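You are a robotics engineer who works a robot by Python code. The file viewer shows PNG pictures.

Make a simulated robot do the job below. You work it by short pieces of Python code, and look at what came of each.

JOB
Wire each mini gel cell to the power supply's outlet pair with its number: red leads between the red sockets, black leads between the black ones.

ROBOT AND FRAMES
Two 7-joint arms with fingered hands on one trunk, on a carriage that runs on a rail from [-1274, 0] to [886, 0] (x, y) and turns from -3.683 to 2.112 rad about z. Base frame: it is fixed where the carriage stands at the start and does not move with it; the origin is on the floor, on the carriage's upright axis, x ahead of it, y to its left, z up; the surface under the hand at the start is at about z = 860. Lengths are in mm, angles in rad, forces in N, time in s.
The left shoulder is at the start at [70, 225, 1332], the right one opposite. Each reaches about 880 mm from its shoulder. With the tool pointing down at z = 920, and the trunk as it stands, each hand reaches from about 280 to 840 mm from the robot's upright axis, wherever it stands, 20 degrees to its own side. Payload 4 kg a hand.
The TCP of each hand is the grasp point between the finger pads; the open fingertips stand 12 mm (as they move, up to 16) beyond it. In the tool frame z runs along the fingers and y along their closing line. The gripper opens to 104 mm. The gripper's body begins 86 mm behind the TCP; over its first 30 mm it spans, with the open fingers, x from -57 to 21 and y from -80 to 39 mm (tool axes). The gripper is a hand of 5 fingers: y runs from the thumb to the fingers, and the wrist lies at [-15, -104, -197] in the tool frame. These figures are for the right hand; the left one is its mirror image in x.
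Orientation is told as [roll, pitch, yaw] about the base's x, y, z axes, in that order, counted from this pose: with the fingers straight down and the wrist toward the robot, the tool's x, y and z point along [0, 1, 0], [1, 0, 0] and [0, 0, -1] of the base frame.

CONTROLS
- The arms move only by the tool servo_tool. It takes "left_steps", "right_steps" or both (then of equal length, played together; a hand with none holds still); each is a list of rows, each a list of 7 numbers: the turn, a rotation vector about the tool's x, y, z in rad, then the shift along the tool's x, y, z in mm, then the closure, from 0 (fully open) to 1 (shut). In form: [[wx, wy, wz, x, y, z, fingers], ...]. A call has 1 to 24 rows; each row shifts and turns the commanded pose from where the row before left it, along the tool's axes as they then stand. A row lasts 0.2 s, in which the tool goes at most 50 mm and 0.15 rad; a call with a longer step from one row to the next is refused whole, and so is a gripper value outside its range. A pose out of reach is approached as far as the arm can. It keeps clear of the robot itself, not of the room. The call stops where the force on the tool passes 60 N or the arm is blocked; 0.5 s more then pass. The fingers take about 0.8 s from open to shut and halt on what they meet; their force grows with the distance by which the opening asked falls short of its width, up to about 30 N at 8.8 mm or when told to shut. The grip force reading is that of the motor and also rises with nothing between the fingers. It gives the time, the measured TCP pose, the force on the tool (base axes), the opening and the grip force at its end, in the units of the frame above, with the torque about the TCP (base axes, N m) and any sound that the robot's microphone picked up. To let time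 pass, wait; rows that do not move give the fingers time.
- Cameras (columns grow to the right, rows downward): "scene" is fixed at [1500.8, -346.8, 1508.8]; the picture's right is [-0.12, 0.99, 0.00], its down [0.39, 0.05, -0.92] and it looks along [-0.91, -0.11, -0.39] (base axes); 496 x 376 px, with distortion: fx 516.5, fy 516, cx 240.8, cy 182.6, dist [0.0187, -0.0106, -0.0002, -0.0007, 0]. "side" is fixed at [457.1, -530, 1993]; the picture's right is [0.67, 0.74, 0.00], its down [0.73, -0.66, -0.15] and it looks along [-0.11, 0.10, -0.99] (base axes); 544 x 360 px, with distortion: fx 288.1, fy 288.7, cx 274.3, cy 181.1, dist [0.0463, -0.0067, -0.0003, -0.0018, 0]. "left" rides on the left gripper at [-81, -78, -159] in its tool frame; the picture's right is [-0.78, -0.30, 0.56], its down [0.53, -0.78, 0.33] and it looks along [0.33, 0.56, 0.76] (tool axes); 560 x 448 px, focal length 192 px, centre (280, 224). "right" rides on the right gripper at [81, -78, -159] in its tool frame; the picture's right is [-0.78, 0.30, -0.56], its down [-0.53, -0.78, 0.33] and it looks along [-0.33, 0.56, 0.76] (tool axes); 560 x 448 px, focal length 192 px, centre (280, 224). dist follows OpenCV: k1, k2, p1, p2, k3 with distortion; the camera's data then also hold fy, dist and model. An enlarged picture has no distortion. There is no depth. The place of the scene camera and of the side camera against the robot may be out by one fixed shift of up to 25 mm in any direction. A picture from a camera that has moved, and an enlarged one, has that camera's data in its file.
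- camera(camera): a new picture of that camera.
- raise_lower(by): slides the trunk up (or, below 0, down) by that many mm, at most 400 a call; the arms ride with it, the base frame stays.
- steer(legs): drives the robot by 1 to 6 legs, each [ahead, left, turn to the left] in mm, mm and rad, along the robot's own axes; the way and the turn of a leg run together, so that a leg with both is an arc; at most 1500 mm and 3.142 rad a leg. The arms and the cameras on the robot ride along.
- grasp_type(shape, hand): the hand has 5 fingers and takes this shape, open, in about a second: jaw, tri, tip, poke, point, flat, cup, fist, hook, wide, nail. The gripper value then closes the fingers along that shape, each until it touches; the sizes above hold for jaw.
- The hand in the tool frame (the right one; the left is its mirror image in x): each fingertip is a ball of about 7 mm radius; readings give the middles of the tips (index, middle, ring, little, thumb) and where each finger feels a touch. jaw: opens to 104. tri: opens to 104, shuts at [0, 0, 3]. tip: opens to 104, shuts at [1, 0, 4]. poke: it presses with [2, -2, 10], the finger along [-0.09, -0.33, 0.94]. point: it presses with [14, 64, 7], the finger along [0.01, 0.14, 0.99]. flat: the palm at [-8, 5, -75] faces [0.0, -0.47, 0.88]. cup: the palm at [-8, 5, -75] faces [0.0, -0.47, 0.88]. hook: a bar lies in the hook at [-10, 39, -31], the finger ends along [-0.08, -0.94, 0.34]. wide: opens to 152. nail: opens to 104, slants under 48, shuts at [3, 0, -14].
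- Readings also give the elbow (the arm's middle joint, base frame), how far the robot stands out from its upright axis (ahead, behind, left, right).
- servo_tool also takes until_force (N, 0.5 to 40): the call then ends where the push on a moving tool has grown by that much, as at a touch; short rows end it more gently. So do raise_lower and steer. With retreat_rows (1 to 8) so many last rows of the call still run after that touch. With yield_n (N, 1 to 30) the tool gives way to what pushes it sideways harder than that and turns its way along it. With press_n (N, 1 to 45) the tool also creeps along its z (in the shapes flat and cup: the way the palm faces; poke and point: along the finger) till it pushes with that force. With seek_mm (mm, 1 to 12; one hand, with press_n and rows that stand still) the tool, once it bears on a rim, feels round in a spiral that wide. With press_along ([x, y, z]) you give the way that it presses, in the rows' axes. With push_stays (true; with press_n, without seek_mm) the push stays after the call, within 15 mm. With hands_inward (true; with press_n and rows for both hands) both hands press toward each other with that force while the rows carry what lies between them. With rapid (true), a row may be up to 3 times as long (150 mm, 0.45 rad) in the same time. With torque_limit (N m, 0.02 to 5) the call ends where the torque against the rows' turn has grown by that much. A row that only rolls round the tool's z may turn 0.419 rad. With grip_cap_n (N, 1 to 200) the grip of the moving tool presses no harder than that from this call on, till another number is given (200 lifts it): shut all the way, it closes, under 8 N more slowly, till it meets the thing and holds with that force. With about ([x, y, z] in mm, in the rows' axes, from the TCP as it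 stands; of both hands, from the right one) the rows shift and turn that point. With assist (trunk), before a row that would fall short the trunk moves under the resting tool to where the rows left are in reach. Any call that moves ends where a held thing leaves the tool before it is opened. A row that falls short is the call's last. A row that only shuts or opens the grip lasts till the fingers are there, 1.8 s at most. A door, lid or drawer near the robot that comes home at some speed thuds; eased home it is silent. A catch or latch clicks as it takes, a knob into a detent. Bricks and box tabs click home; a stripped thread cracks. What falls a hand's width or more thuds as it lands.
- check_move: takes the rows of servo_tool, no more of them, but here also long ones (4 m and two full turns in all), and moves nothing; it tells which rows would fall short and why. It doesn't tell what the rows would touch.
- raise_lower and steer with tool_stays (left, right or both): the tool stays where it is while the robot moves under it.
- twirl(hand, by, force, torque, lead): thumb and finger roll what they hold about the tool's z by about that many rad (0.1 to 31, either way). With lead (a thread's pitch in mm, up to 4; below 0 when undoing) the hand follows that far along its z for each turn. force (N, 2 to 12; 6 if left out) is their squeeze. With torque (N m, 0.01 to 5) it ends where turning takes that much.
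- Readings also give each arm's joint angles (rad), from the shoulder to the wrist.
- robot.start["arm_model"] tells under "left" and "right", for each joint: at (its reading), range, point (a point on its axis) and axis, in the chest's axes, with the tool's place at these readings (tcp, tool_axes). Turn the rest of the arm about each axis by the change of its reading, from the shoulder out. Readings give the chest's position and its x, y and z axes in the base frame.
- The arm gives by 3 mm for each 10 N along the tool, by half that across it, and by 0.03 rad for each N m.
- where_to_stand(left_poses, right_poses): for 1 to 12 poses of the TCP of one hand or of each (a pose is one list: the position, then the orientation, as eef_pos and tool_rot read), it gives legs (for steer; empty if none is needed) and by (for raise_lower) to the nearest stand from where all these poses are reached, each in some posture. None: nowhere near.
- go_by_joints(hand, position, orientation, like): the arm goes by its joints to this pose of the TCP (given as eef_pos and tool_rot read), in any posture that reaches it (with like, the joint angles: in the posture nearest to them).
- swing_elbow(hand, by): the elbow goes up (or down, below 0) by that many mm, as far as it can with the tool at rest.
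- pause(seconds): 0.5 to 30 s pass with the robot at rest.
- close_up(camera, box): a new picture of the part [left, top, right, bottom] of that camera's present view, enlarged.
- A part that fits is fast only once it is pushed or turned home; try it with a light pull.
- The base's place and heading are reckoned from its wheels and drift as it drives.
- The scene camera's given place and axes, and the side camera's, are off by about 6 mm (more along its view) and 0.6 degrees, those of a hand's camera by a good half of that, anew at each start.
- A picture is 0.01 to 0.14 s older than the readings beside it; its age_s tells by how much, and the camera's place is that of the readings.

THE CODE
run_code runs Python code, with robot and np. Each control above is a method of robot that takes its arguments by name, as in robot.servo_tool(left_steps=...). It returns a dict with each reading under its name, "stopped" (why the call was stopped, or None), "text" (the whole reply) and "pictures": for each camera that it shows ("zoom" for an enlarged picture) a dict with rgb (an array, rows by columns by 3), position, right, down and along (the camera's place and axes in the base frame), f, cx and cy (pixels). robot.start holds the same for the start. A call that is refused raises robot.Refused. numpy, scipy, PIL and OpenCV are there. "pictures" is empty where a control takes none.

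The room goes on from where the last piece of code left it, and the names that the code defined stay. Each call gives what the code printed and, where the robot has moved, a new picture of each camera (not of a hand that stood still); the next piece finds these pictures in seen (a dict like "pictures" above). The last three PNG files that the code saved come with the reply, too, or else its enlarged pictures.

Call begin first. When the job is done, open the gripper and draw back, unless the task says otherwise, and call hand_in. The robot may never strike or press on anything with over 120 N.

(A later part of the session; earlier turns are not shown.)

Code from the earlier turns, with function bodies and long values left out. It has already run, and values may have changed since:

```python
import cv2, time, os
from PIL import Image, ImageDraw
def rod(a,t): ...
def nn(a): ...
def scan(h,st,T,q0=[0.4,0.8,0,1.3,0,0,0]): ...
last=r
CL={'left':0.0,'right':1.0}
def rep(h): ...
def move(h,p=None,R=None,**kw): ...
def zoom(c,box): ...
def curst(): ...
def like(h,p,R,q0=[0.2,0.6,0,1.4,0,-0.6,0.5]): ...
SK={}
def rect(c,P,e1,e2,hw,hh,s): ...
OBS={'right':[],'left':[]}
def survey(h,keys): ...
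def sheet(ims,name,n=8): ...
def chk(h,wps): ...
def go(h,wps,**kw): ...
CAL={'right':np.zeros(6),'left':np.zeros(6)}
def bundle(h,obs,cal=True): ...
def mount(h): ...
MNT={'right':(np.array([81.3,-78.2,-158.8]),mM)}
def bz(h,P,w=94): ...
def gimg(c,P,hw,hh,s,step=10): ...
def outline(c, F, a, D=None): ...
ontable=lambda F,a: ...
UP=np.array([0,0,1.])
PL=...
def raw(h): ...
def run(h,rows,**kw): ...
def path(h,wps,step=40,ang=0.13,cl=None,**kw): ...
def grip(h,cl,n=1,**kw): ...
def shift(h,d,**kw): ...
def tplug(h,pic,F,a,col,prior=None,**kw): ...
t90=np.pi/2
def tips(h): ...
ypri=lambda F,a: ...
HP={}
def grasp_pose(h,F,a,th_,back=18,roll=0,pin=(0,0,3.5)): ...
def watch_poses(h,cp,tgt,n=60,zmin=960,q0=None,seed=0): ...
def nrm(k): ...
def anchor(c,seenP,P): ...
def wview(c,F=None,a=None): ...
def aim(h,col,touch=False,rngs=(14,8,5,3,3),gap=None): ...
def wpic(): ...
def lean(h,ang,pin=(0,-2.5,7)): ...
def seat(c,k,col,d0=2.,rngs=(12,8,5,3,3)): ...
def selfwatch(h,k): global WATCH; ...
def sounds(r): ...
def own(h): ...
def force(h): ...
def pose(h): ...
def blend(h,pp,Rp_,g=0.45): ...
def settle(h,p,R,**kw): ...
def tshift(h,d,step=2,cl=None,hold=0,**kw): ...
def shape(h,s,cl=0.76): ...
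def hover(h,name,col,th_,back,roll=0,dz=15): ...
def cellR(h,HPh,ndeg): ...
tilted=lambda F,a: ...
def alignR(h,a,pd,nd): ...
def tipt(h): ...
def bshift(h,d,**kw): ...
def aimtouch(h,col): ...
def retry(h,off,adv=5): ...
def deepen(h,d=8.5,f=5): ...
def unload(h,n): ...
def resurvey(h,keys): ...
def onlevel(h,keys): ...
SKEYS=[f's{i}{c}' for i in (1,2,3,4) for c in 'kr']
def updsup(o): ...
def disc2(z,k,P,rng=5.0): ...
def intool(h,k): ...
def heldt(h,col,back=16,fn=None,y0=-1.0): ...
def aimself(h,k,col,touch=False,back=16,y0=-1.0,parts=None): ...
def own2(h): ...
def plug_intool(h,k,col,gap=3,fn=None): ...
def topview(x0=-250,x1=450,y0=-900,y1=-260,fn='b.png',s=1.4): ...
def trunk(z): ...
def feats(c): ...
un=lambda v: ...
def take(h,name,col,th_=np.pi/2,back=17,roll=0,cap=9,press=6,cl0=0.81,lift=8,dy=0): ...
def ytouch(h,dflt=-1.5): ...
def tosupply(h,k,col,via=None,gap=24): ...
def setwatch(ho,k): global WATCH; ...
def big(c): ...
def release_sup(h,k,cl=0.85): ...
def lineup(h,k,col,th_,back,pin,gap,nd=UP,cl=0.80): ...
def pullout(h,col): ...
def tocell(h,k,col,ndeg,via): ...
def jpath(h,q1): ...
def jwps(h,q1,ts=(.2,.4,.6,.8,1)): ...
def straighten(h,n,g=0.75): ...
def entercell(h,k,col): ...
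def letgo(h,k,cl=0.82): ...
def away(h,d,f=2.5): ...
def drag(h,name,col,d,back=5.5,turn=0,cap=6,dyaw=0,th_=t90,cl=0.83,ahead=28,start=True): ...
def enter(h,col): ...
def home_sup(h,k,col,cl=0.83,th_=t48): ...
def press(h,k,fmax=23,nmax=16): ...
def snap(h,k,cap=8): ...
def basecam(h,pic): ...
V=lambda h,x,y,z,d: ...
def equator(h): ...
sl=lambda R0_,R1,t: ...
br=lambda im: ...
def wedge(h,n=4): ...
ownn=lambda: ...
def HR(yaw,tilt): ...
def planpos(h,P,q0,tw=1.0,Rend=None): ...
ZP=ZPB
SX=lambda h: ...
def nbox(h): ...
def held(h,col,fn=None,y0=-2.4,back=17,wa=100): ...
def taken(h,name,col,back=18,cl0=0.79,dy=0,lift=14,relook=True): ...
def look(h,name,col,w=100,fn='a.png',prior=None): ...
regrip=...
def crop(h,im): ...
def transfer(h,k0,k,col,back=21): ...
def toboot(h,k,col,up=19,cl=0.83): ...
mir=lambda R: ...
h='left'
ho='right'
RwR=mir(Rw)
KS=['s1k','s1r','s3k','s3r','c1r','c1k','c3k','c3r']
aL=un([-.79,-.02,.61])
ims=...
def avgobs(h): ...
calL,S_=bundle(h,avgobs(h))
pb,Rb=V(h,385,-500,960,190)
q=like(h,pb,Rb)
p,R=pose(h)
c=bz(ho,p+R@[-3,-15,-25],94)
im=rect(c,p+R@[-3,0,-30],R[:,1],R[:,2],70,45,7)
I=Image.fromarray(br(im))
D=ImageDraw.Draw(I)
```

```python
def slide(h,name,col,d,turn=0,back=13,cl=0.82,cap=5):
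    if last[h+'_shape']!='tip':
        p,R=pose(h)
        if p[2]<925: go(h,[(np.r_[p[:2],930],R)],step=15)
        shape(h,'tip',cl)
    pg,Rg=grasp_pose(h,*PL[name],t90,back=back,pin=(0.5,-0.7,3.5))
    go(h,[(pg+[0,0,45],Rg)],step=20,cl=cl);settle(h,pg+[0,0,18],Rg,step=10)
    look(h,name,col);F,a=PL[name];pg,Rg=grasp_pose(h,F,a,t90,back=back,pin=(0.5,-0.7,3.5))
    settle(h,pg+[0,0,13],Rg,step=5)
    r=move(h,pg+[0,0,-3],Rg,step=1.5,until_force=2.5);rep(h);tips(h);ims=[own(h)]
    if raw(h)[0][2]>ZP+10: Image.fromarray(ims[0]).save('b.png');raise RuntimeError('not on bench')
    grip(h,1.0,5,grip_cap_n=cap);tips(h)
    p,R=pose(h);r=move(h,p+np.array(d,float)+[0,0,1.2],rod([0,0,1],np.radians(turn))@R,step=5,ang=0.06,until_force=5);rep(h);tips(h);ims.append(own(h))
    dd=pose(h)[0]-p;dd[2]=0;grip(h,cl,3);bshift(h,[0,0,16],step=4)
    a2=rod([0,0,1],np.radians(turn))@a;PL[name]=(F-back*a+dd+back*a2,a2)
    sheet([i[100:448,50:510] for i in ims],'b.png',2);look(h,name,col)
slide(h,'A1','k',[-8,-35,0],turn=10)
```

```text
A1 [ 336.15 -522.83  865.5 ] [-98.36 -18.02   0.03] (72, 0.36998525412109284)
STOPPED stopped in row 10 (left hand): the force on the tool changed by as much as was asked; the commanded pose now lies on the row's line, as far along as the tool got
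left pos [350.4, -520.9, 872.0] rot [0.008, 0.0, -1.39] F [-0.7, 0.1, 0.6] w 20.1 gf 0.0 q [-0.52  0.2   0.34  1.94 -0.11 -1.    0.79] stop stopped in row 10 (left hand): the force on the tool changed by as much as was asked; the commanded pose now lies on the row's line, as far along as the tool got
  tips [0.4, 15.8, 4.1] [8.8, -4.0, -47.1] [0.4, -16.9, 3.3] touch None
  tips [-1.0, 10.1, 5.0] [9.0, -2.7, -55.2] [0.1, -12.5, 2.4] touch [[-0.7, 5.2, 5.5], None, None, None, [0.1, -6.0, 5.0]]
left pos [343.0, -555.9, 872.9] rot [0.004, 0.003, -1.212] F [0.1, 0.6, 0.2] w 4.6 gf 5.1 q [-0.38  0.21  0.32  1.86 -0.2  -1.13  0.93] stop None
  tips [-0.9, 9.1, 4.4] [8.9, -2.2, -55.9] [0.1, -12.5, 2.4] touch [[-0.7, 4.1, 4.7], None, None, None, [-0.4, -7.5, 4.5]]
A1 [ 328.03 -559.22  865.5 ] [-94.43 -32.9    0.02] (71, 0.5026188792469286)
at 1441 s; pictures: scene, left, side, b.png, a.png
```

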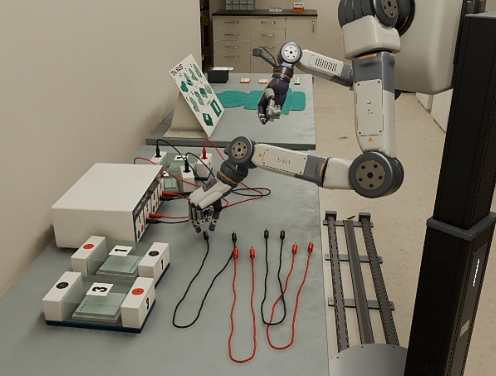

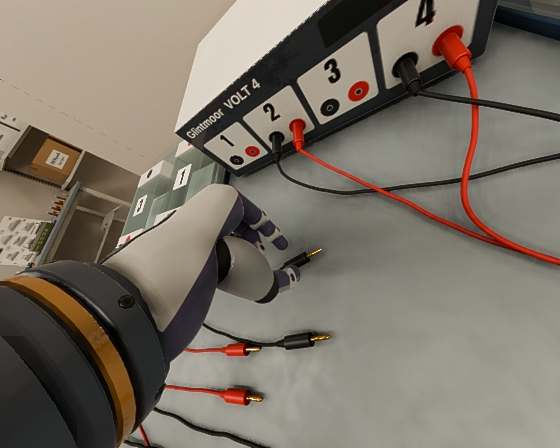

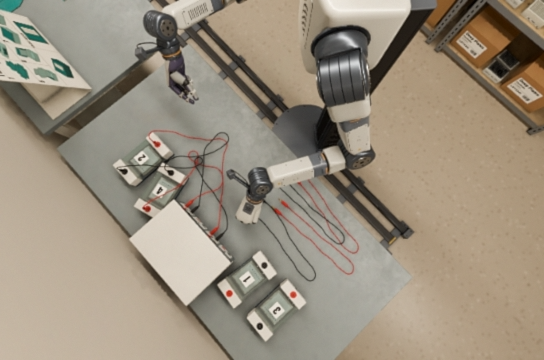

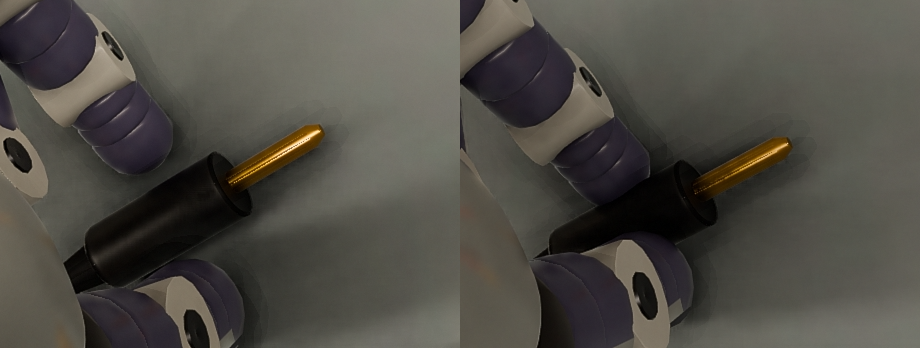

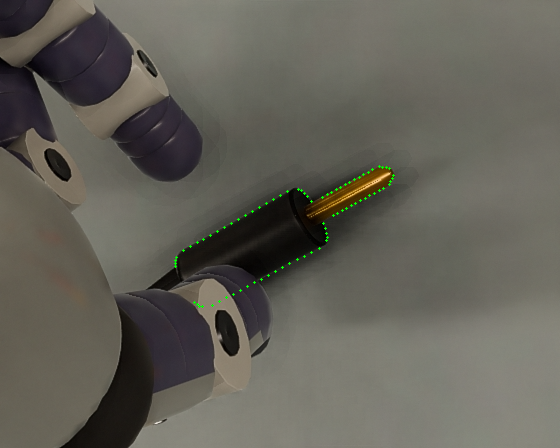

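```python
def tonail(h):
    if last[h+'_shape']!='nail':
        p,R=pose(h)
        if p[2]<925: go(h,[(np.r_[p[:2],930],R)],step=15)
        shape(h,'nail',0.79)
tonail(h);taken(h,'A1','k')
im=tosupply(h,'s1k','k',via=[V(h,335,-570,905,215),V(h,385,-590,905,250)],gap=26)
WP=np.array([115,-455,968.])
go(ho,[(WP+[0,0,40],RwR),(WP,RwR)],step=25);grip(ho,CL[ho],1);rep(ho)
setwatch(ho,'s1k')
sheet([im[:448,56:504],wview(wpic())],'a.png',2)
```

```text
A1 [ 328.28 -558.96  865.49] [-94.39 -33.03   0.06] (75, 0.7461612058437354)
STOPPED stopped in row 12 (left hand): the force on the tool changed by as much as was asked; the commanded pose now lies on the row's line, as far along as the tool got
left pos [348.4, -553.3, 853.8] rot [0.004, -0.002, -1.232] F [-0.1, -1.0, 1.9] w 22.0 gf 0.0 q [-0.39  0.2   0.33  1.81 -0.21 -1.05  0.92] stop stopped in row 12 (left hand): the force on the tool changed by as much as was asked; the commanded pose now lies on the row's line, as far along as the tool got
  tips [-2.2, 17.8, -13.6] [9.1, -3.7, -47.1] [-1.9, -18.6, -14.8] touch [[-6.0, 13.9, -6.8], None, None, None, None]
left pos [348.6, -553.4, 853.5] rot [0.003, 0.001, -1.23] F [0.41, -0.82, 2.33] w 8.0 gf 4.7 q [-0.39  0.2   0.33  1.81 -0.21 -1.05  0.92] stop None
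  tips [-4.0, 10.8, -13.6] [9.1, -2.7, -55.7] [-2.1, -13.3, -15.0] touch [[-4.2, 6.9, -11.5], None, None, None, [-2.9, -7.2, -14.4]]
left pos [349.0, -551.9, 866.2] rot [0.005, 0.001, -1.232] F [0.2, 0.0, -0.8] w 7.6 gf 5.0 q [-0.41  0.23  0.31  1.84 -0.18 -1.09  0.95] stop None
  tips [-4.0, 10.8, -13.6] [8.4, -3.4, -57.5] [-2.1, -13.3, -15.0] touch [[-2.4, 5.7, -13.0], None, None, None, [-2.4, -7.1, -14.5]]
held F [-19.64  -0.86  -9.33] a [-99.84  -1.37   5.54] tip [-37.61  -1.11  -8.33] (72, 0.48528602633657575)
left pos [413.9, -643.4, 889.5] rot [-0.028, 0.0, 0.007] F [0.1, 0.2, -0.6] w 7.6 gf 5.0 q [ 0.14  0.26  0.48  1.36 -0.48 -1.69  1.71] stop None
  tips [-4.0, 10.8, -13.6] [8.4, -3.4, -57.5] [-2.1, -13.3, -15.0] touch [[-3.0, 4.4, -13.4], None, None, None, [-3.1, -6.6, -14.0]]
held F [-20.13  -1.54 -10.7 ] a [-99.94  -2.93   1.63] tip [-38.12  -2.07 -10.41] (72, 0.30455169834343804)
right pos [114.5, -454.9, 966.9] rot [0.729, 0.897, -2.261] F [0.12, 0.05, -0.02] w 16.8 gf 0.1 q [ 0.68 -0.03 -1.19  1.25  0.98 -1.12  1.53] stop None
disc off [2.51 0.   0.37] 10.24 90
at 1463 s; pictures: scene, right, left, side, b.png, w.png, a.png
```

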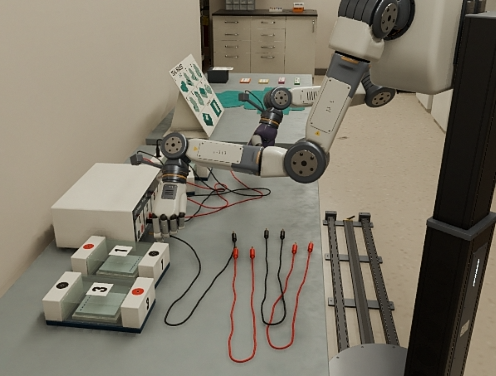

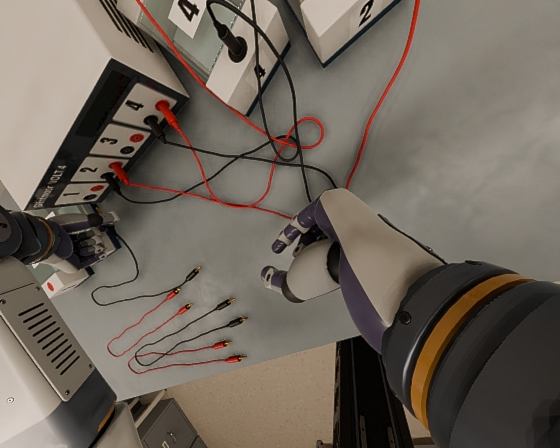

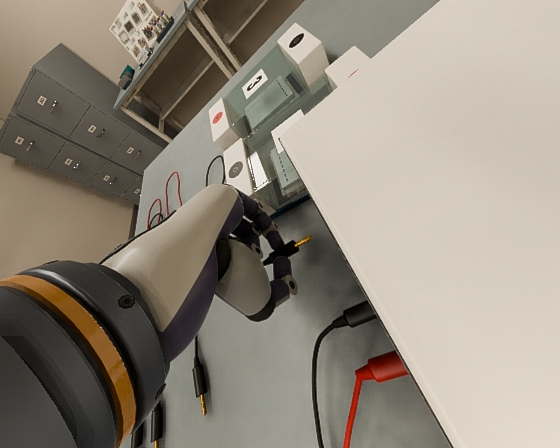

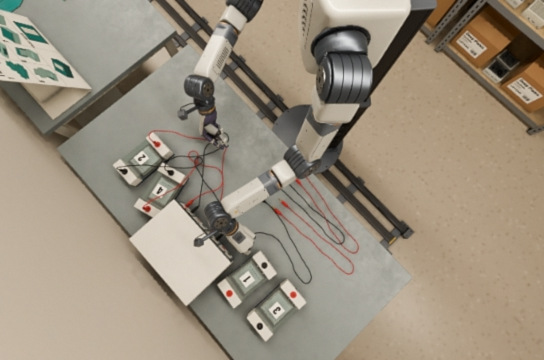

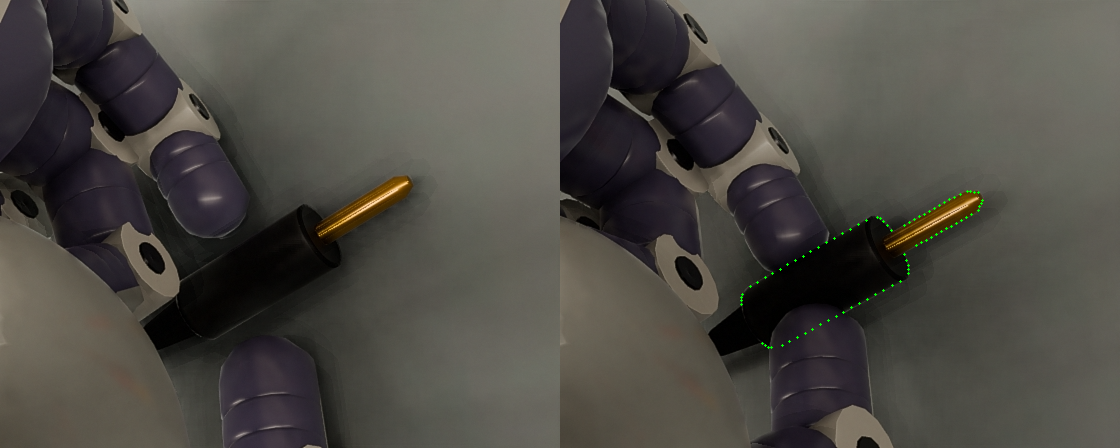

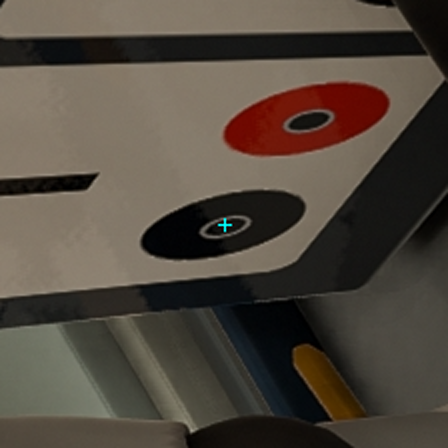

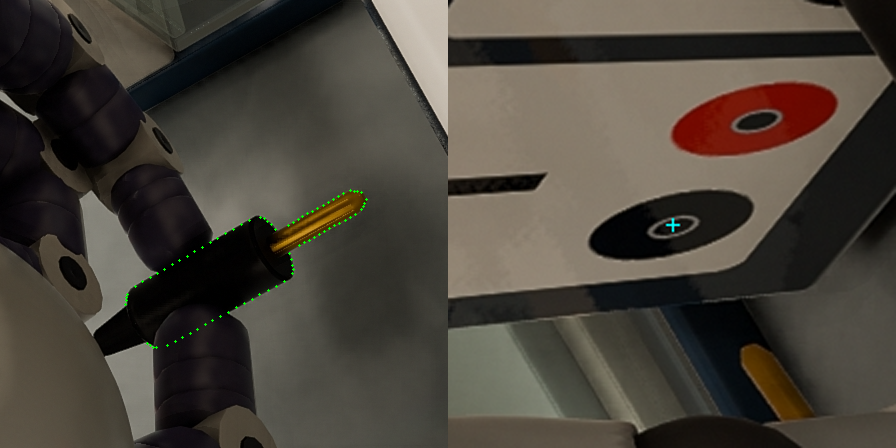

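```python
dep,off=enter(h,'k');tips(h)
```

```text
tip-socket [-5.48 24.42  3.86] kin [-1.46 25.43  1.83] a [ -2.35 -99.95   2.3 ] (32, 0.25298023674761017)
tip-socket [0.7  6.58 1.37] kin [ 2.03  6.45 -0.8 ] a [ -1.61 -99.94   3.06] (27, 0.38434893457650593)
tip-socket [0.29 6.39 1.26] kin [ 1.56  6.66 -1.87] a [ -1.58 -99.92   3.57] (26, 0.3158261697280913)
left pos [418.0, -674.1, 886.6] rot [-0.03, 0.0, 0.007] F [0.1, 1.2, -0.5] w 7.0 gf 5.4 q [ 0.23  0.31  0.48  1.23 -0.48 -1.64  1.71] stop stopped in row 14 (left hand): the force on the tool changed by as much as was asked; the commanded pose now lies on the row's line, as far along as the tool got
tip depth by reading 5.4
  tips [-5.2, 8.9, -14.4] [8.4, -3.4, -57.5] [-3.0, -12.6, -15.3] touch [[-4.8, 4.6, -13.6], None, None, None, [-3.0, -7.1, -13.2]]
at 1468 s; pictures: scene, left, side, a.png
```

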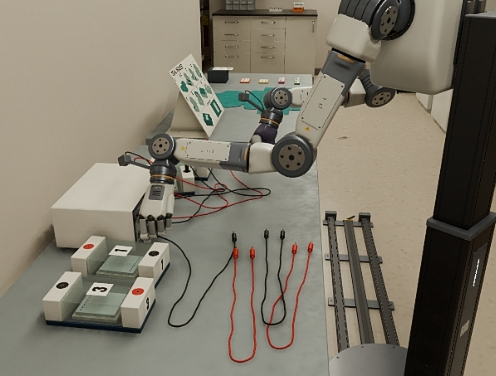

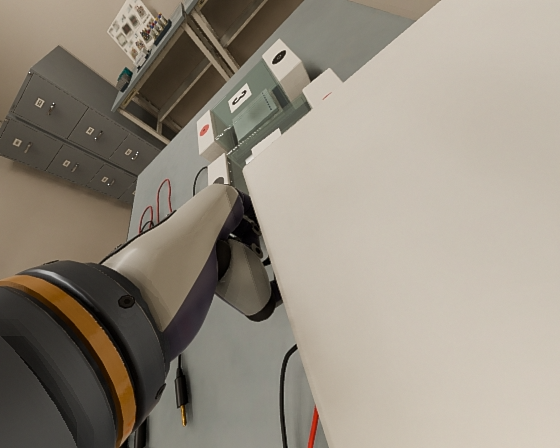

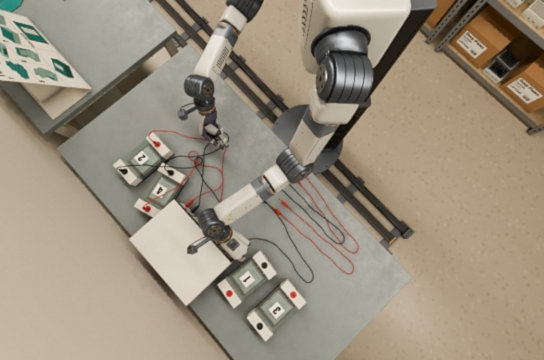

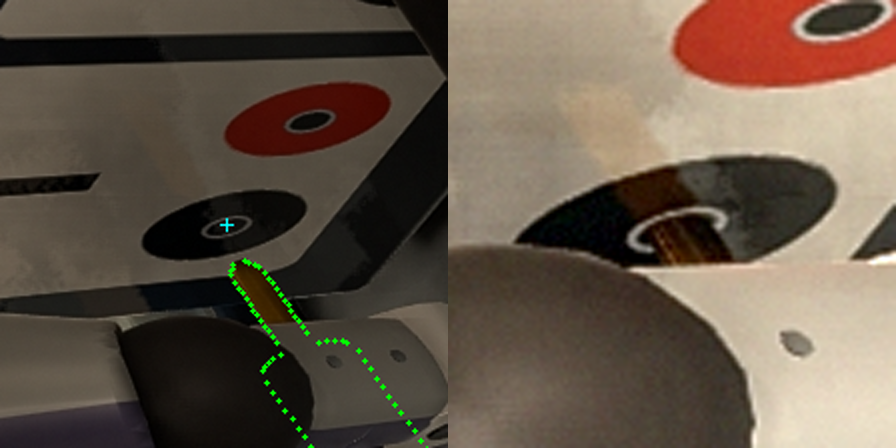

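```python
deepen(h,5,3.5);release_sup(h,'s1k',cl=0.83)
regrip(h,'s1k','k',cl=0.82);equator(h)
```

```text
left pos [417.2, -677.7, 884.6] rot [-0.03, 0.0, 0.007] F [-0.71, 3.21, 1.29] w 6.6 gf 4.7 q [ 0.24  0.31  0.47  1.21 -0.48 -1.64  1.71] stop None
  tips [-4.0, 9.6, -13.9] [8.4, -3.4, -57.5] [-3.0, -12.6, -15.3] touch [[-3.3, 3.6, -12.2], None, None, None, [-2.9, -7.4, -13.0]]
left pos [416.4, -678.4, 885.6] rot [-0.03, 0.0, 0.007] F [-0.06, 0.83, 0.18] w 18.0 gf 0.0 q [ 0.24  0.31  0.48  1.21 -0.48 -1.64  1.71] stop None
socket in tool [-13.    -1.03  32.88] kin [-12.32  -1.36  32.99] r 10.12 84
plug in tool F [-3.35 -1.36 24.92] a(base) [  1.19 -99.99   0.36] (34, 0.3814100471441889) gap 12.5
socket in tool [-22.01   1.08  19.89] kin [-21.82   0.17  20.42] r 10.13 84
plug in tool F [-12.36   1.08  12.36] a(base) [ -0.09 -99.97   2.55] (50, 1.200483417989358) gap 12.2
rest [ 0.76  2.06 -0.91]
socket in tool [-22.84  -1.45  21.45] kin [-22.33  -1.71  21.7 ] r 10.08 84
plug in tool F [-13.16  -1.47  13.88] a(base) [ -0.04 -99.97   2.35] (50, 1.1443823668091977) gap 12.3
rest [-0.06 -0.5   0.59]
left pos [415.7, -675.4, 902.3] rot [-0.698, -0.004, -0.002] F [0.0, -0.6, 0.5] w 19.2 gf 0.0 q [-0.13  0.23  0.37  1.54 -0.63 -1.23  2.33] stop None
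left pos [415.7, -675.6, 902.4] rot [-0.698, -0.002, -0.002] F [-0.06, -0.24, 0.04] w 8.7 gf 6.4 q [-0.13  0.23  0.37  1.54 -0.63 -1.23  2.33] stop None
  tips [-1.1, 10.2, 4.2] [8.2, -3.0, -57.7] [0.6, -12.0, 1.9] touch [[0.1, 4.7, 5.1], None, None, None, [1.5, -6.4, 3.7]]
plug above tips by -1.7
at 1486 s; pictures: scene, left, side, b.png, c.png
```

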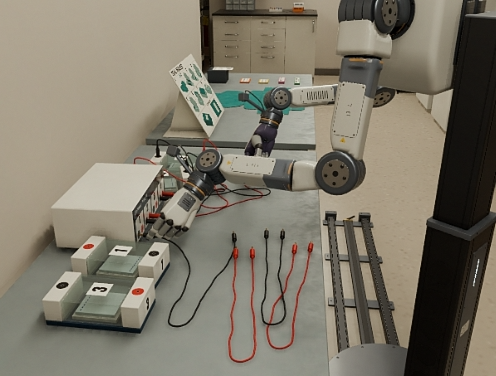

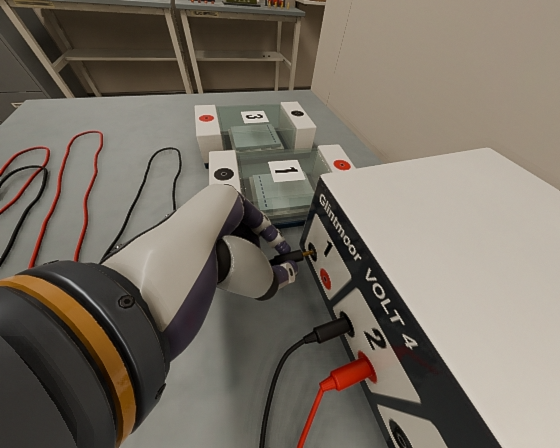

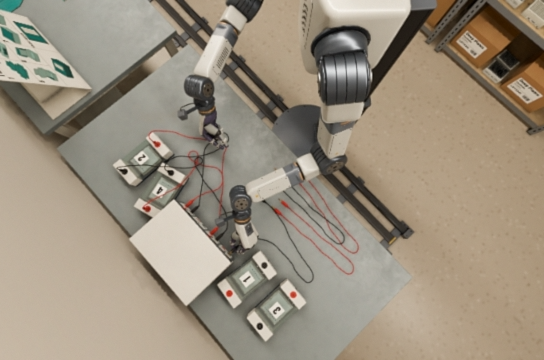

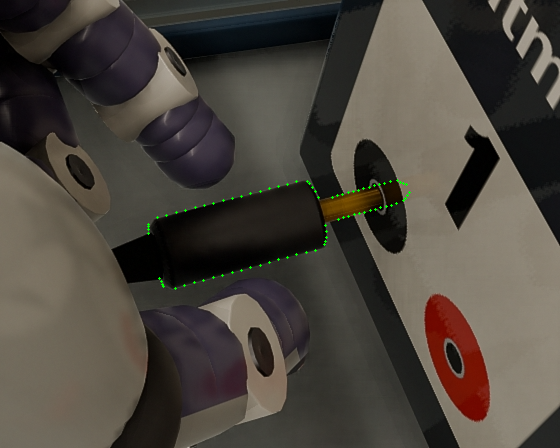

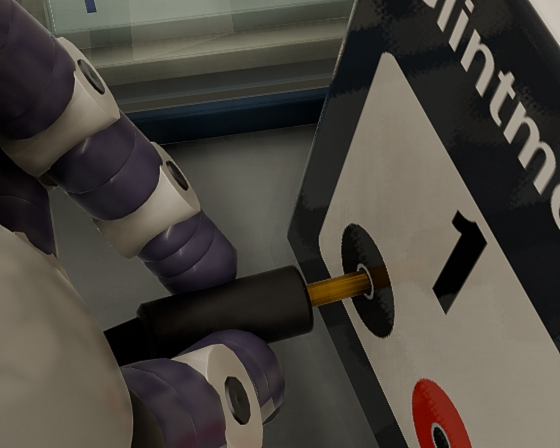

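```python
def equator(h,n=3):
    ds=[];nv=np.array([.643*SX(h),0,-.766])
    for i in range(n):
        if i: grip(h,1.0,1)
        t=last.get(h+'_touch')
        if not t or t[0] is None or t[4] is None: return 99
        ds.append((np.array(t[0])@nv+np.array(t[4])@nv)/2)
    ft=np.array(last[h+'_fingertips']);d=np.mean(ds)-(ft[0]@nv+ft[4]@nv)/2;print('plug above tips by',round(d,1),'touch level',round(np.mean(ds),1));return d
d=equator(h)
grip(h,0.84,3);bshift(h,[0,0,-1.8],step=1.8,hold=2);grip(h,1.0,6,grip_cap_n=7);rep(h);tips(h);d=equator(h)
Image.fromarray(own(h)).save('c.png')
```

```text
plug above tips by -1.3 touch level -3.9
left pos [416.1, -674.6, 899.6] rot [-0.698, -0.002, -0.002] F [0.07, -0.03, 0.25] w 6.6 gf 7.4 q [-0.12  0.23  0.37  1.54 -0.63 -1.23  2.33] stop None
  tips [-0.1, 9.0, 3.4] [8.0, -2.4, -57.4] [0.2, -12.7, 3.1] touch [[-2.2, 4.0, 2.6], None, None, None, [-2.2, -7.2, 1.9]]
plug above tips by 1.7 touch level -0.8
at 1492 s; pictures: scene, side, c.png
```

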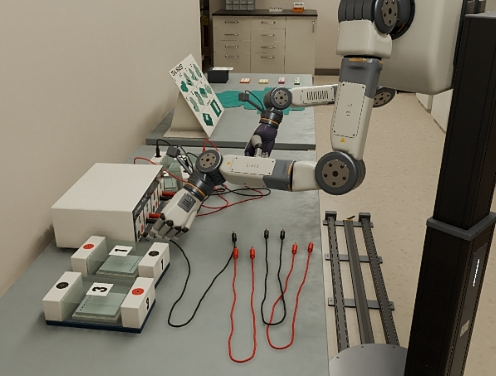

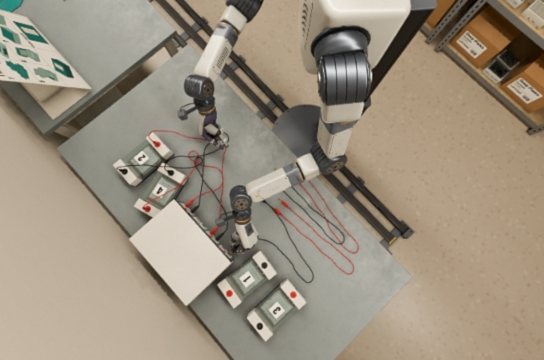

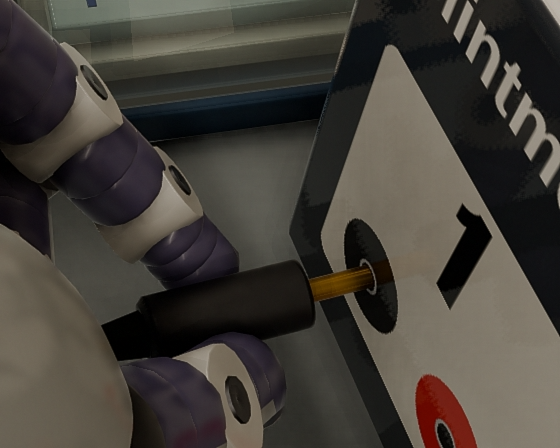

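```python
def fixeq(h,cl=0.84):
    for i in range(3):
        d=equator(h)
        if -0.6<d<1.4: break
        if d>50: raise RuntimeError('no touch')
        grip(h,cl,3);bshift(h,[0,0,(d-.4)*.8],step=1.8,hold=2);grip(h,1.0,6,grip_cap_n=7)
    tips(h);return d
d=fixeq(h)
im=pullout(h,'k');Image.fromarray(im).save('a.png')
p,R=pose(h);go(h,[(p+[-5,18,36],R)],step=8)
aE=HP[h][1];Rb=alignR(h,aE,-UP,nn(165));pb=np.array([500,-560,1015.])
q=like(h,pb,Rb);jpath(h,q)
print(chk(h,jwps(h,q))['text'].split('\n')[0])
for nd in(135,120,105):
    Rk=alignR(h,aE,-UP,nn(nd));pc=SK['c3k']+[0,0,-20]-Rk@tipt(h)
    for z in(1345,1300): scan(h,(curst()[0],curst()[1],z),{str(nd):(pc,Rk)},q0=[-0.5,0.7,0.5,1.4,0.3,-0.5,0])
```

```text
plug above tips by 1.5 touch level -1.0
plug above tips by -1.2 touch level -3.0
plug above tips by 0.9 touch level -1.7
  tips [-0.6, 10.5, 3.9] [7.8, -1.8, -57.9] [0.2, -11.3, 3.2] touch [[-0.6, 5.9, 2.9], None, None, None, [-1.4, -5.2, 3.6]]
  tips [-0.9, 10.6, 3.8] [7.8, -1.8, -57.9] [-0.4, -9.7, 3.0] touch [[-2.1, 6.3, 3.4], None, None, None, [-1.2, -5.3, 1.9]]
left pos [416.4, -665.3, 900.6] rot [-0.698, -0.004, -0.002] F [-0.1, -0.6, 0.4] w 5.6 gf 12.3 q [-0.15  0.23  0.36  1.57 -0.63 -1.24  2.34] stop None
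left pos [416.9, -647.0, 901.1] rot [-0.698, -0.002, -0.002] F [0.4, -0.2, 0.5] w 5.7 gf 12.0 q [-0.2   0.2   0.36  1.62 -0.64 -1.25  2.35] stop None
  tips [-0.9, 10.6, 3.8] [7.8, -1.8, -57.9] [-0.4, -9.7, 3.0] touch [[-2.5, 6.0, 2.9], None, None, None, [-0.9, -5.2, 2.8]]
held F [-14.46  -0.42  11.97] a [-81.39  -5.27  57.86] mid [-1.44  0.42  2.72] tip [-29.11  -1.37  22.39] (68, 0.3041519515685867)
ik [-0.55  0.15  0.56  2.14 -0.49 -1.04 -0.07] 0.0 0.37 elbow [ 477. -112. 1117.]
  tcp [ 412. -628.  937.] cam [ 333. -588. 1111.] pin [-0.03 -1.    0.05] elb [ 437. -196. 1088.]
  tcp [ 418. -613.  939.] cam [ 312. -581. 1099.] pin [-0.32 -0.93 -0.21] elb [ 445. -179. 1091.]
  tcp [ 431. -596.  946.] cam [ 298. -558. 1083.] pin [-0.48 -0.73 -0.49] elb [ 453. -162. 1096.]
  tcp [ 451. -580.  961.] cam [ 297. -522. 1065.] pin [-0.49 -0.46 -0.74] elb [ 462. -145. 1102.]
  tcp [ 476. -567.  983.] cam [ 315. -480. 1050.] pin [-0.31 -0.2  -0.93] elb [ 470. -128. 1109.]
  tcp [ 500. -560. 1015.] cam [ 351. -438. 1044.] pin [ 0.  0. -1.] elb [ 477. -112. 1117.]
every row is in reach
(198.0, -2.258, 1345)
  135        [-0.21  0.65  0.96  1.1   1.09 -0.56 -1.76] 0.0 0.94 [ 525. -302. 1088.]
(198.0, -2.258, 1300)
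  135        [-0.19  0.64  1.05  1.23  0.95 -0.69 -1.66] 0.0 0.96 [ 520. -304. 1041.]
(198.0, -2.258, 1345)
  120        [-0.39  0.83  0.81  0.92 -1.29  0.61  0.83] 0.0 0.77 [ 573. -309. 1138.]
(198.0, -2.258, 1300)
  120        [-0.19  0.72  1.12  1.06  1.31 -0.89 -2.13] 0.0 0.87 [ 535. -318. 1058.]
(198.0, -2.258, 1345)
  105        [-0.28  0.98  0.68  0.56 -0.98  0.95  0.41] 0.0 0.53 [ 573. -354. 1169.]
(198.0, -2.258, 1300)
  105        [-0.29  0.91  0.98  0.77 -1.35  1.03  0.64] 0.0 0.73 [ 572. -338. 1110.]
at 1510 s; pictures: scene, left, side, a.png
```

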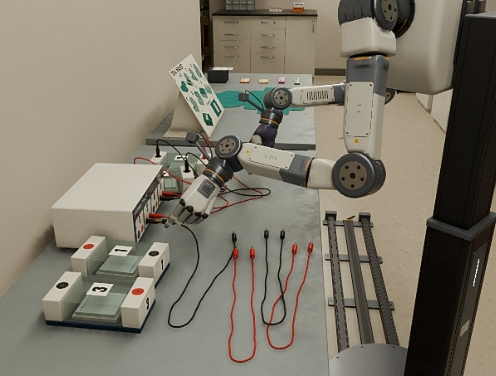

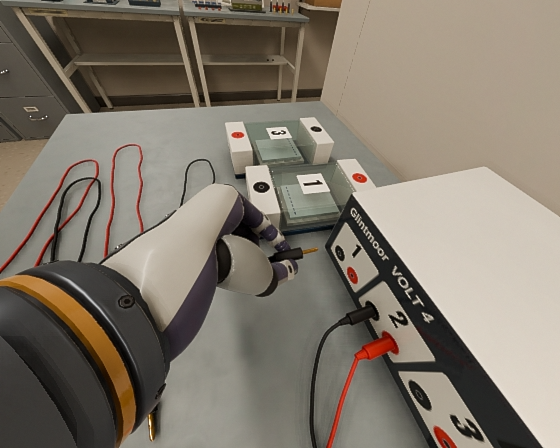

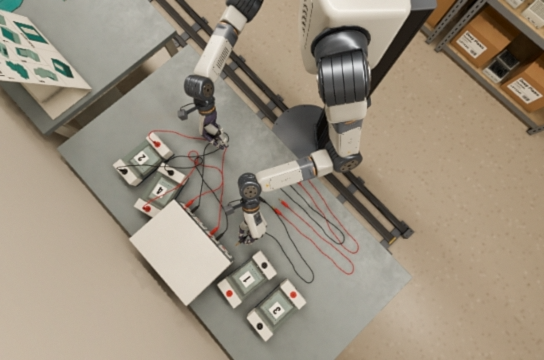

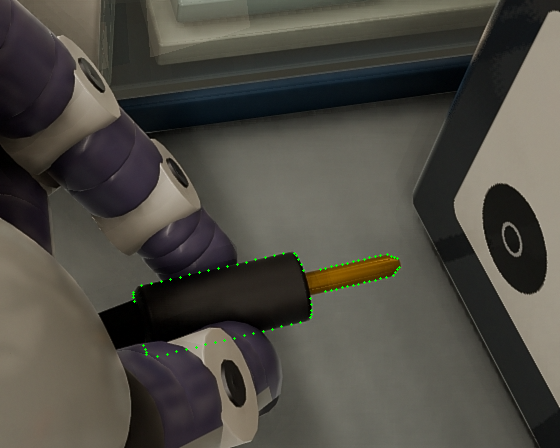

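```python
go(h,[(p_+[0,0,20*(i<3)+10*(i==3)],R_) for i,(p_,R_) in enumerate(jwps(h,q))],step=12,ang=0.07);rep(h);tips(h)
trunk(1345)
RN=lambda nd:alignR(h,aE,-UP,nn(nd))
im=tocell(h,'c3k','k',135,[([600,-580,1012],RN(145)),([612,-720,1012],RN(135))])
Image.fromarray(im).save('a.png');topview(150,850,-900,-240,'b.png',1.3)
```

```text
left pos [501.2, -559.4, 1014.9] rot [0.917, -0.032, -1.83] F [0.1, -0.1, -0.5] w 7.0 gf 12.4 q [-0.96  1.09  0.15  2.14 -0.28 -1.47  0.96] stop None
  tips [-1.0, 8.6, 4.0] [7.8, -1.8, -57.9] [-0.6, -11.3, 2.7] touch [[-1.6, 4.8, 1.5], None, None, None, [-1.0, -5.5, 1.6]]
trunk [197.3, 0.1, 1344.0] None
every row is in reach
left pos [668.5, -784.3, 983.5] rot [0.926, -0.032, -2.358] F [-0.4, -0.4, -0.9] w 5.4 gf 12.1 q [-0.94  1.1   0.62  1.23  0.64 -0.07 -0.32] stop None
  tips [-0.8, 9.7, 3.8] [7.8, -1.8, -57.9] [0.6, -9.2, 2.9] touch [[-2.2, 6.4, 3.0], None, None, None, [-1.4, -4.1, 2.0]]
held F [-14.86  -0.21  12.16] a [-82.95  -8.56  55.19] mid [-1.58  1.16  3.33] tip [-29.79  -1.75  22.09] (70, 0.3527938143673197)
at 1530 s; pictures: scene, left, side, a.png, b.png
```

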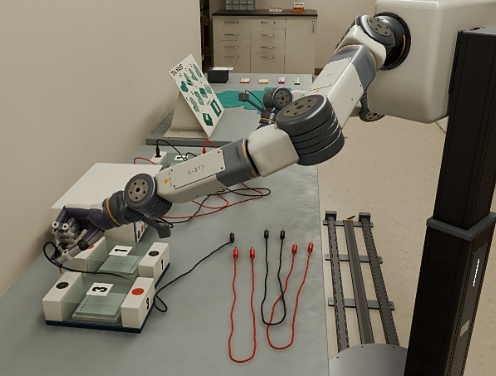

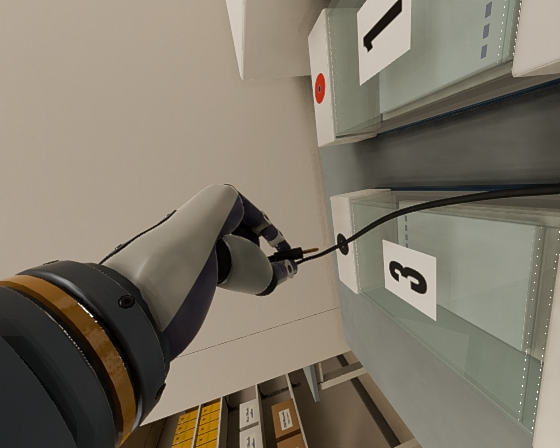

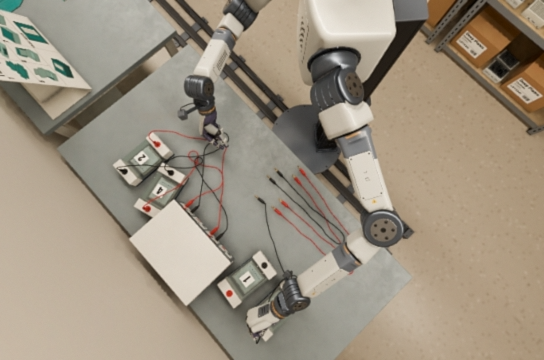

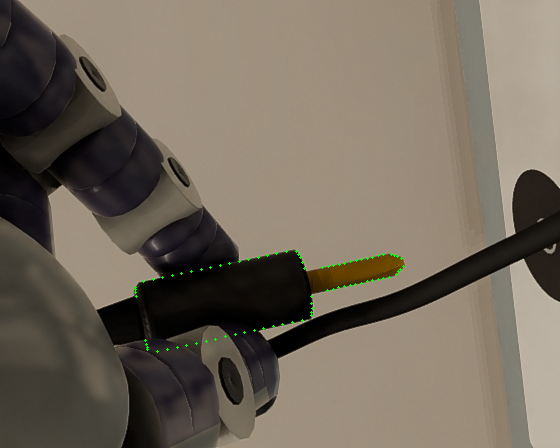

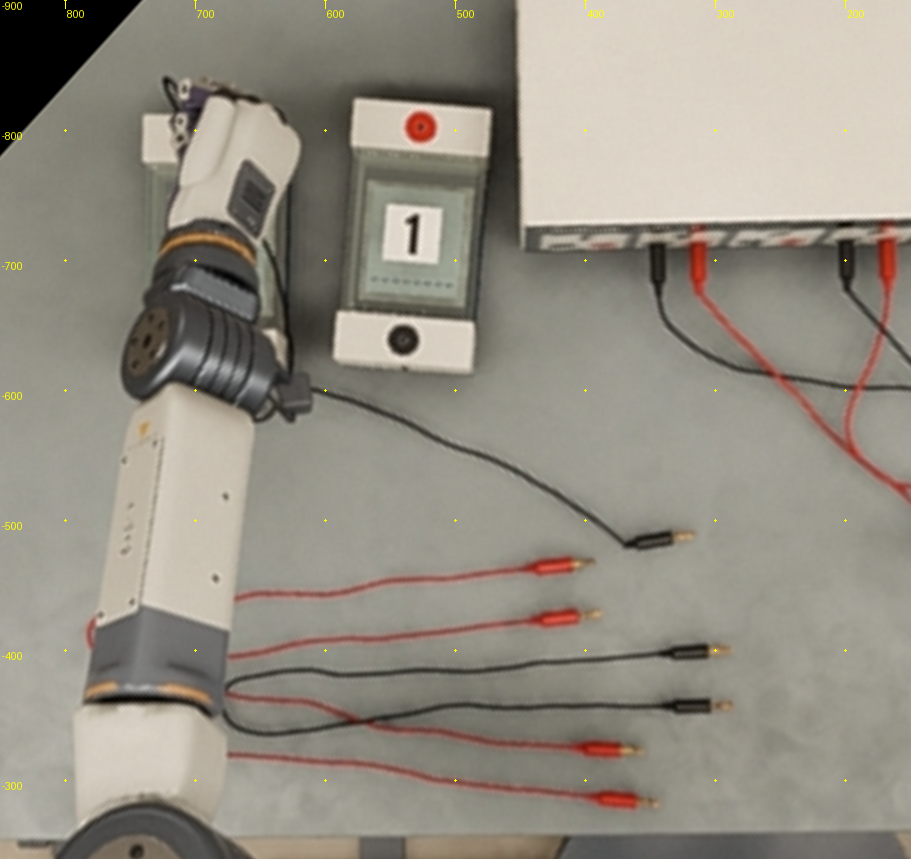

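```python
bshift(h,[0,0,-13],step=4,hold=1,until_force=3);rep(h)
z=zoom('scene',[25,215,125,290]);sheet([own2(h),cv2.resize(z['rgb'],(560,448))],'a.png',2)
```

```text
left pos [668.0, -783.6, 970.1] rot [0.926, -0.032, -2.356] F [0.4, -0.3, -0.3] w 5.3 gf 11.7 q [-0.87  1.09  0.57  1.2   0.63 -0.05 -0.33] stop None
at 1537 s; pictures: scene, left, side, a.png
```

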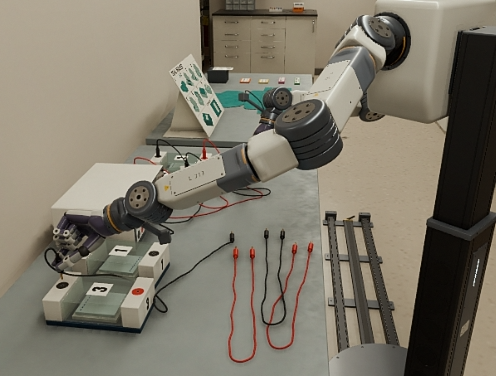

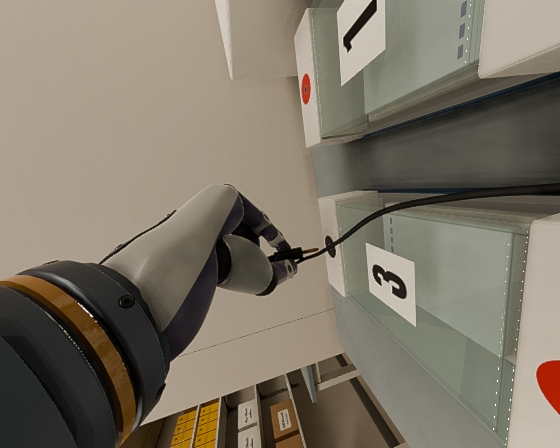

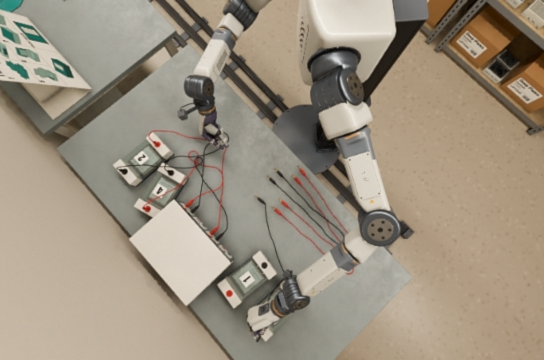

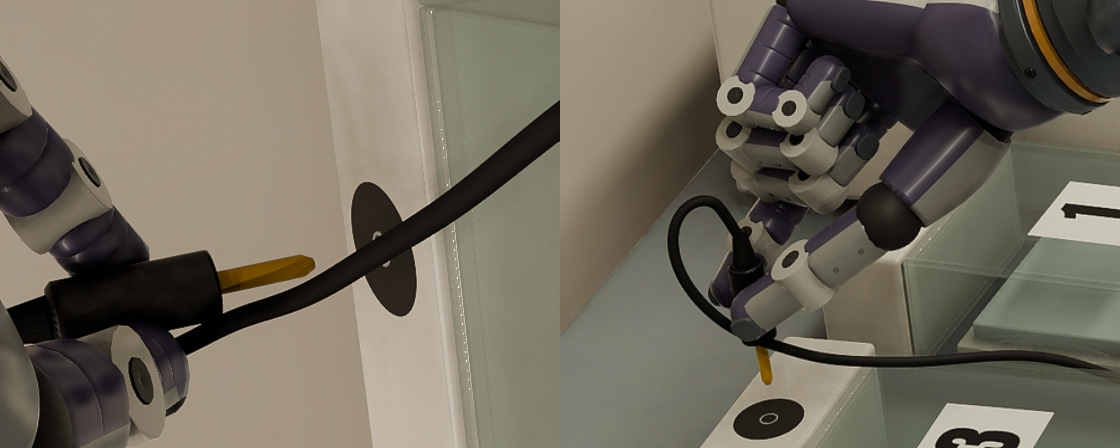

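```python
r,off=entercell(h,'c3k','k');tips(h)
z=zoom('scene',[35,240,118,303]);Image.fromarray(z['rgb']).save('b.png')
```

```text
straightened [-3.42 -0.09  0.  ]
tip-socket [-1.59  1.95 12.4 ] kin [-2.08  1.45 13.31] a [  0.36   2.   -99.98] (64, 0.42356270720183975) disc 11.96 80
tip-socket [-0.17  0.22  6.25] kin [-0.17  0.14  6.69] a [  0.69   1.65 -99.98] (65, 0.4541961645203059) disc 11.95 78
left pos [670.6, -781.4, 950.2] rot [0.968, -0.073, -2.357] F [0.1, -0.5, 0.8] w 4.9 gf 11.9 q [-0.73  1.    0.52  1.14  0.55  0.   -0.38] stop stopped in row 16 (left hand): the force on the tool changed by as much as was asked; the commanded pose now lies on the row's line, as far along as the tool got
tip depth by reading 5.7
tip-socket [-7.93 23.18  0.2 ] kin [ 0.02  3.12 -4.96] a [  5.51   3.48 -99.79] (57, 1.4559966586679323) disc 11.98 75
  tips [-0.8, 9.7, 3.8] [7.8, -1.8, -57.9] [0.6, -9.2, 2.9] touch [[-2.4, 5.6, 2.6], None, None, None, [-1.0, -4.5, 2.7]]
at 1549 s; pictures: scene, left, side, a.png, b.png
```

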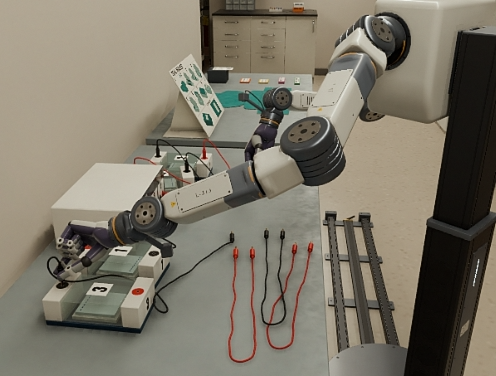

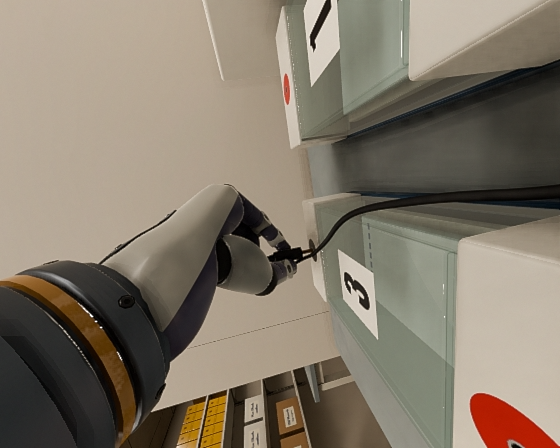

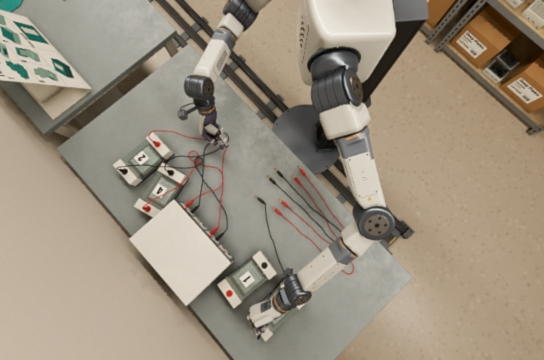

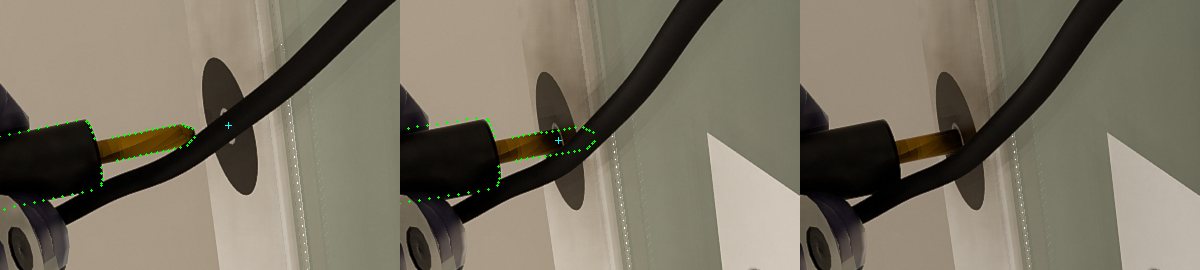

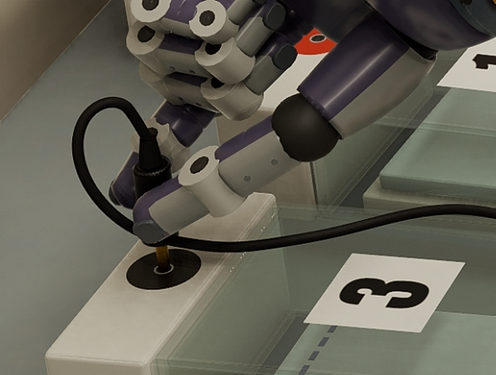

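```python
k='c3k';col='k'
bshift(h,[0,0,-5],step=1,until_force=3.5);rep(h);tips(h)
ok=toboot(h,k,col);print(ok)
z=zoom('scene',[35,240,118,303]);Image.fromarray(z['rgb']).save('a.png')
```

```text
left pos [671.0, -781.0, 947.0] rot [0.968, -0.073, -2.357] F [-0.1, -0.3, -0.6] w 5.0 gf 12.4 q [-0.72  1.    0.51  1.14  0.55  0.   -0.38] stop stopped in row 6 (left hand): the force on the tool changed by as much as was asked; the commanded pose now lies on the row's line, as far along as the tool got
  tips [-0.8, 9.7, 3.8] [7.8, -1.8, -57.9] [0.6, -9.2, 2.9] touch [[-2.2, 5.4, 2.9], None, None, None, [-1.0, -4.9, 1.9]]
socket in tool [-38.72  -2.81  27.35] kin [-39.15  -2.74  27.33] r 11.99 75
plug in tool F [-31.24  -2.16  22.31] a(base) [  -0.09    0.27 -100.  ] (45, 0.5079747103325017) gap 9.0
to boot [-0.62  1.49 -0.58]
socket in tool [-37.96  -3.88  28.76] kin [-38.89  -4.35  28.75] r 11.98 74
plug in tool F [-30.44  -3.22  23.66] a(base) [  -0.13    0.18 -100.  ] (44, 0.41761025904038607) gap 9.1
to boot [0.17 0.41 0.75]
left pos [668.0, -781.3, 968.7] rot [0.967, -0.073, -2.358] F [0.5, -0.9, 0.3] w 18.9 gf 0.0 q [-0.79  1.01  0.58  1.2   0.56 -0.04 -0.37] stop None
True
at 1554 s; pictures: scene, left, side, b.png, a.png
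```

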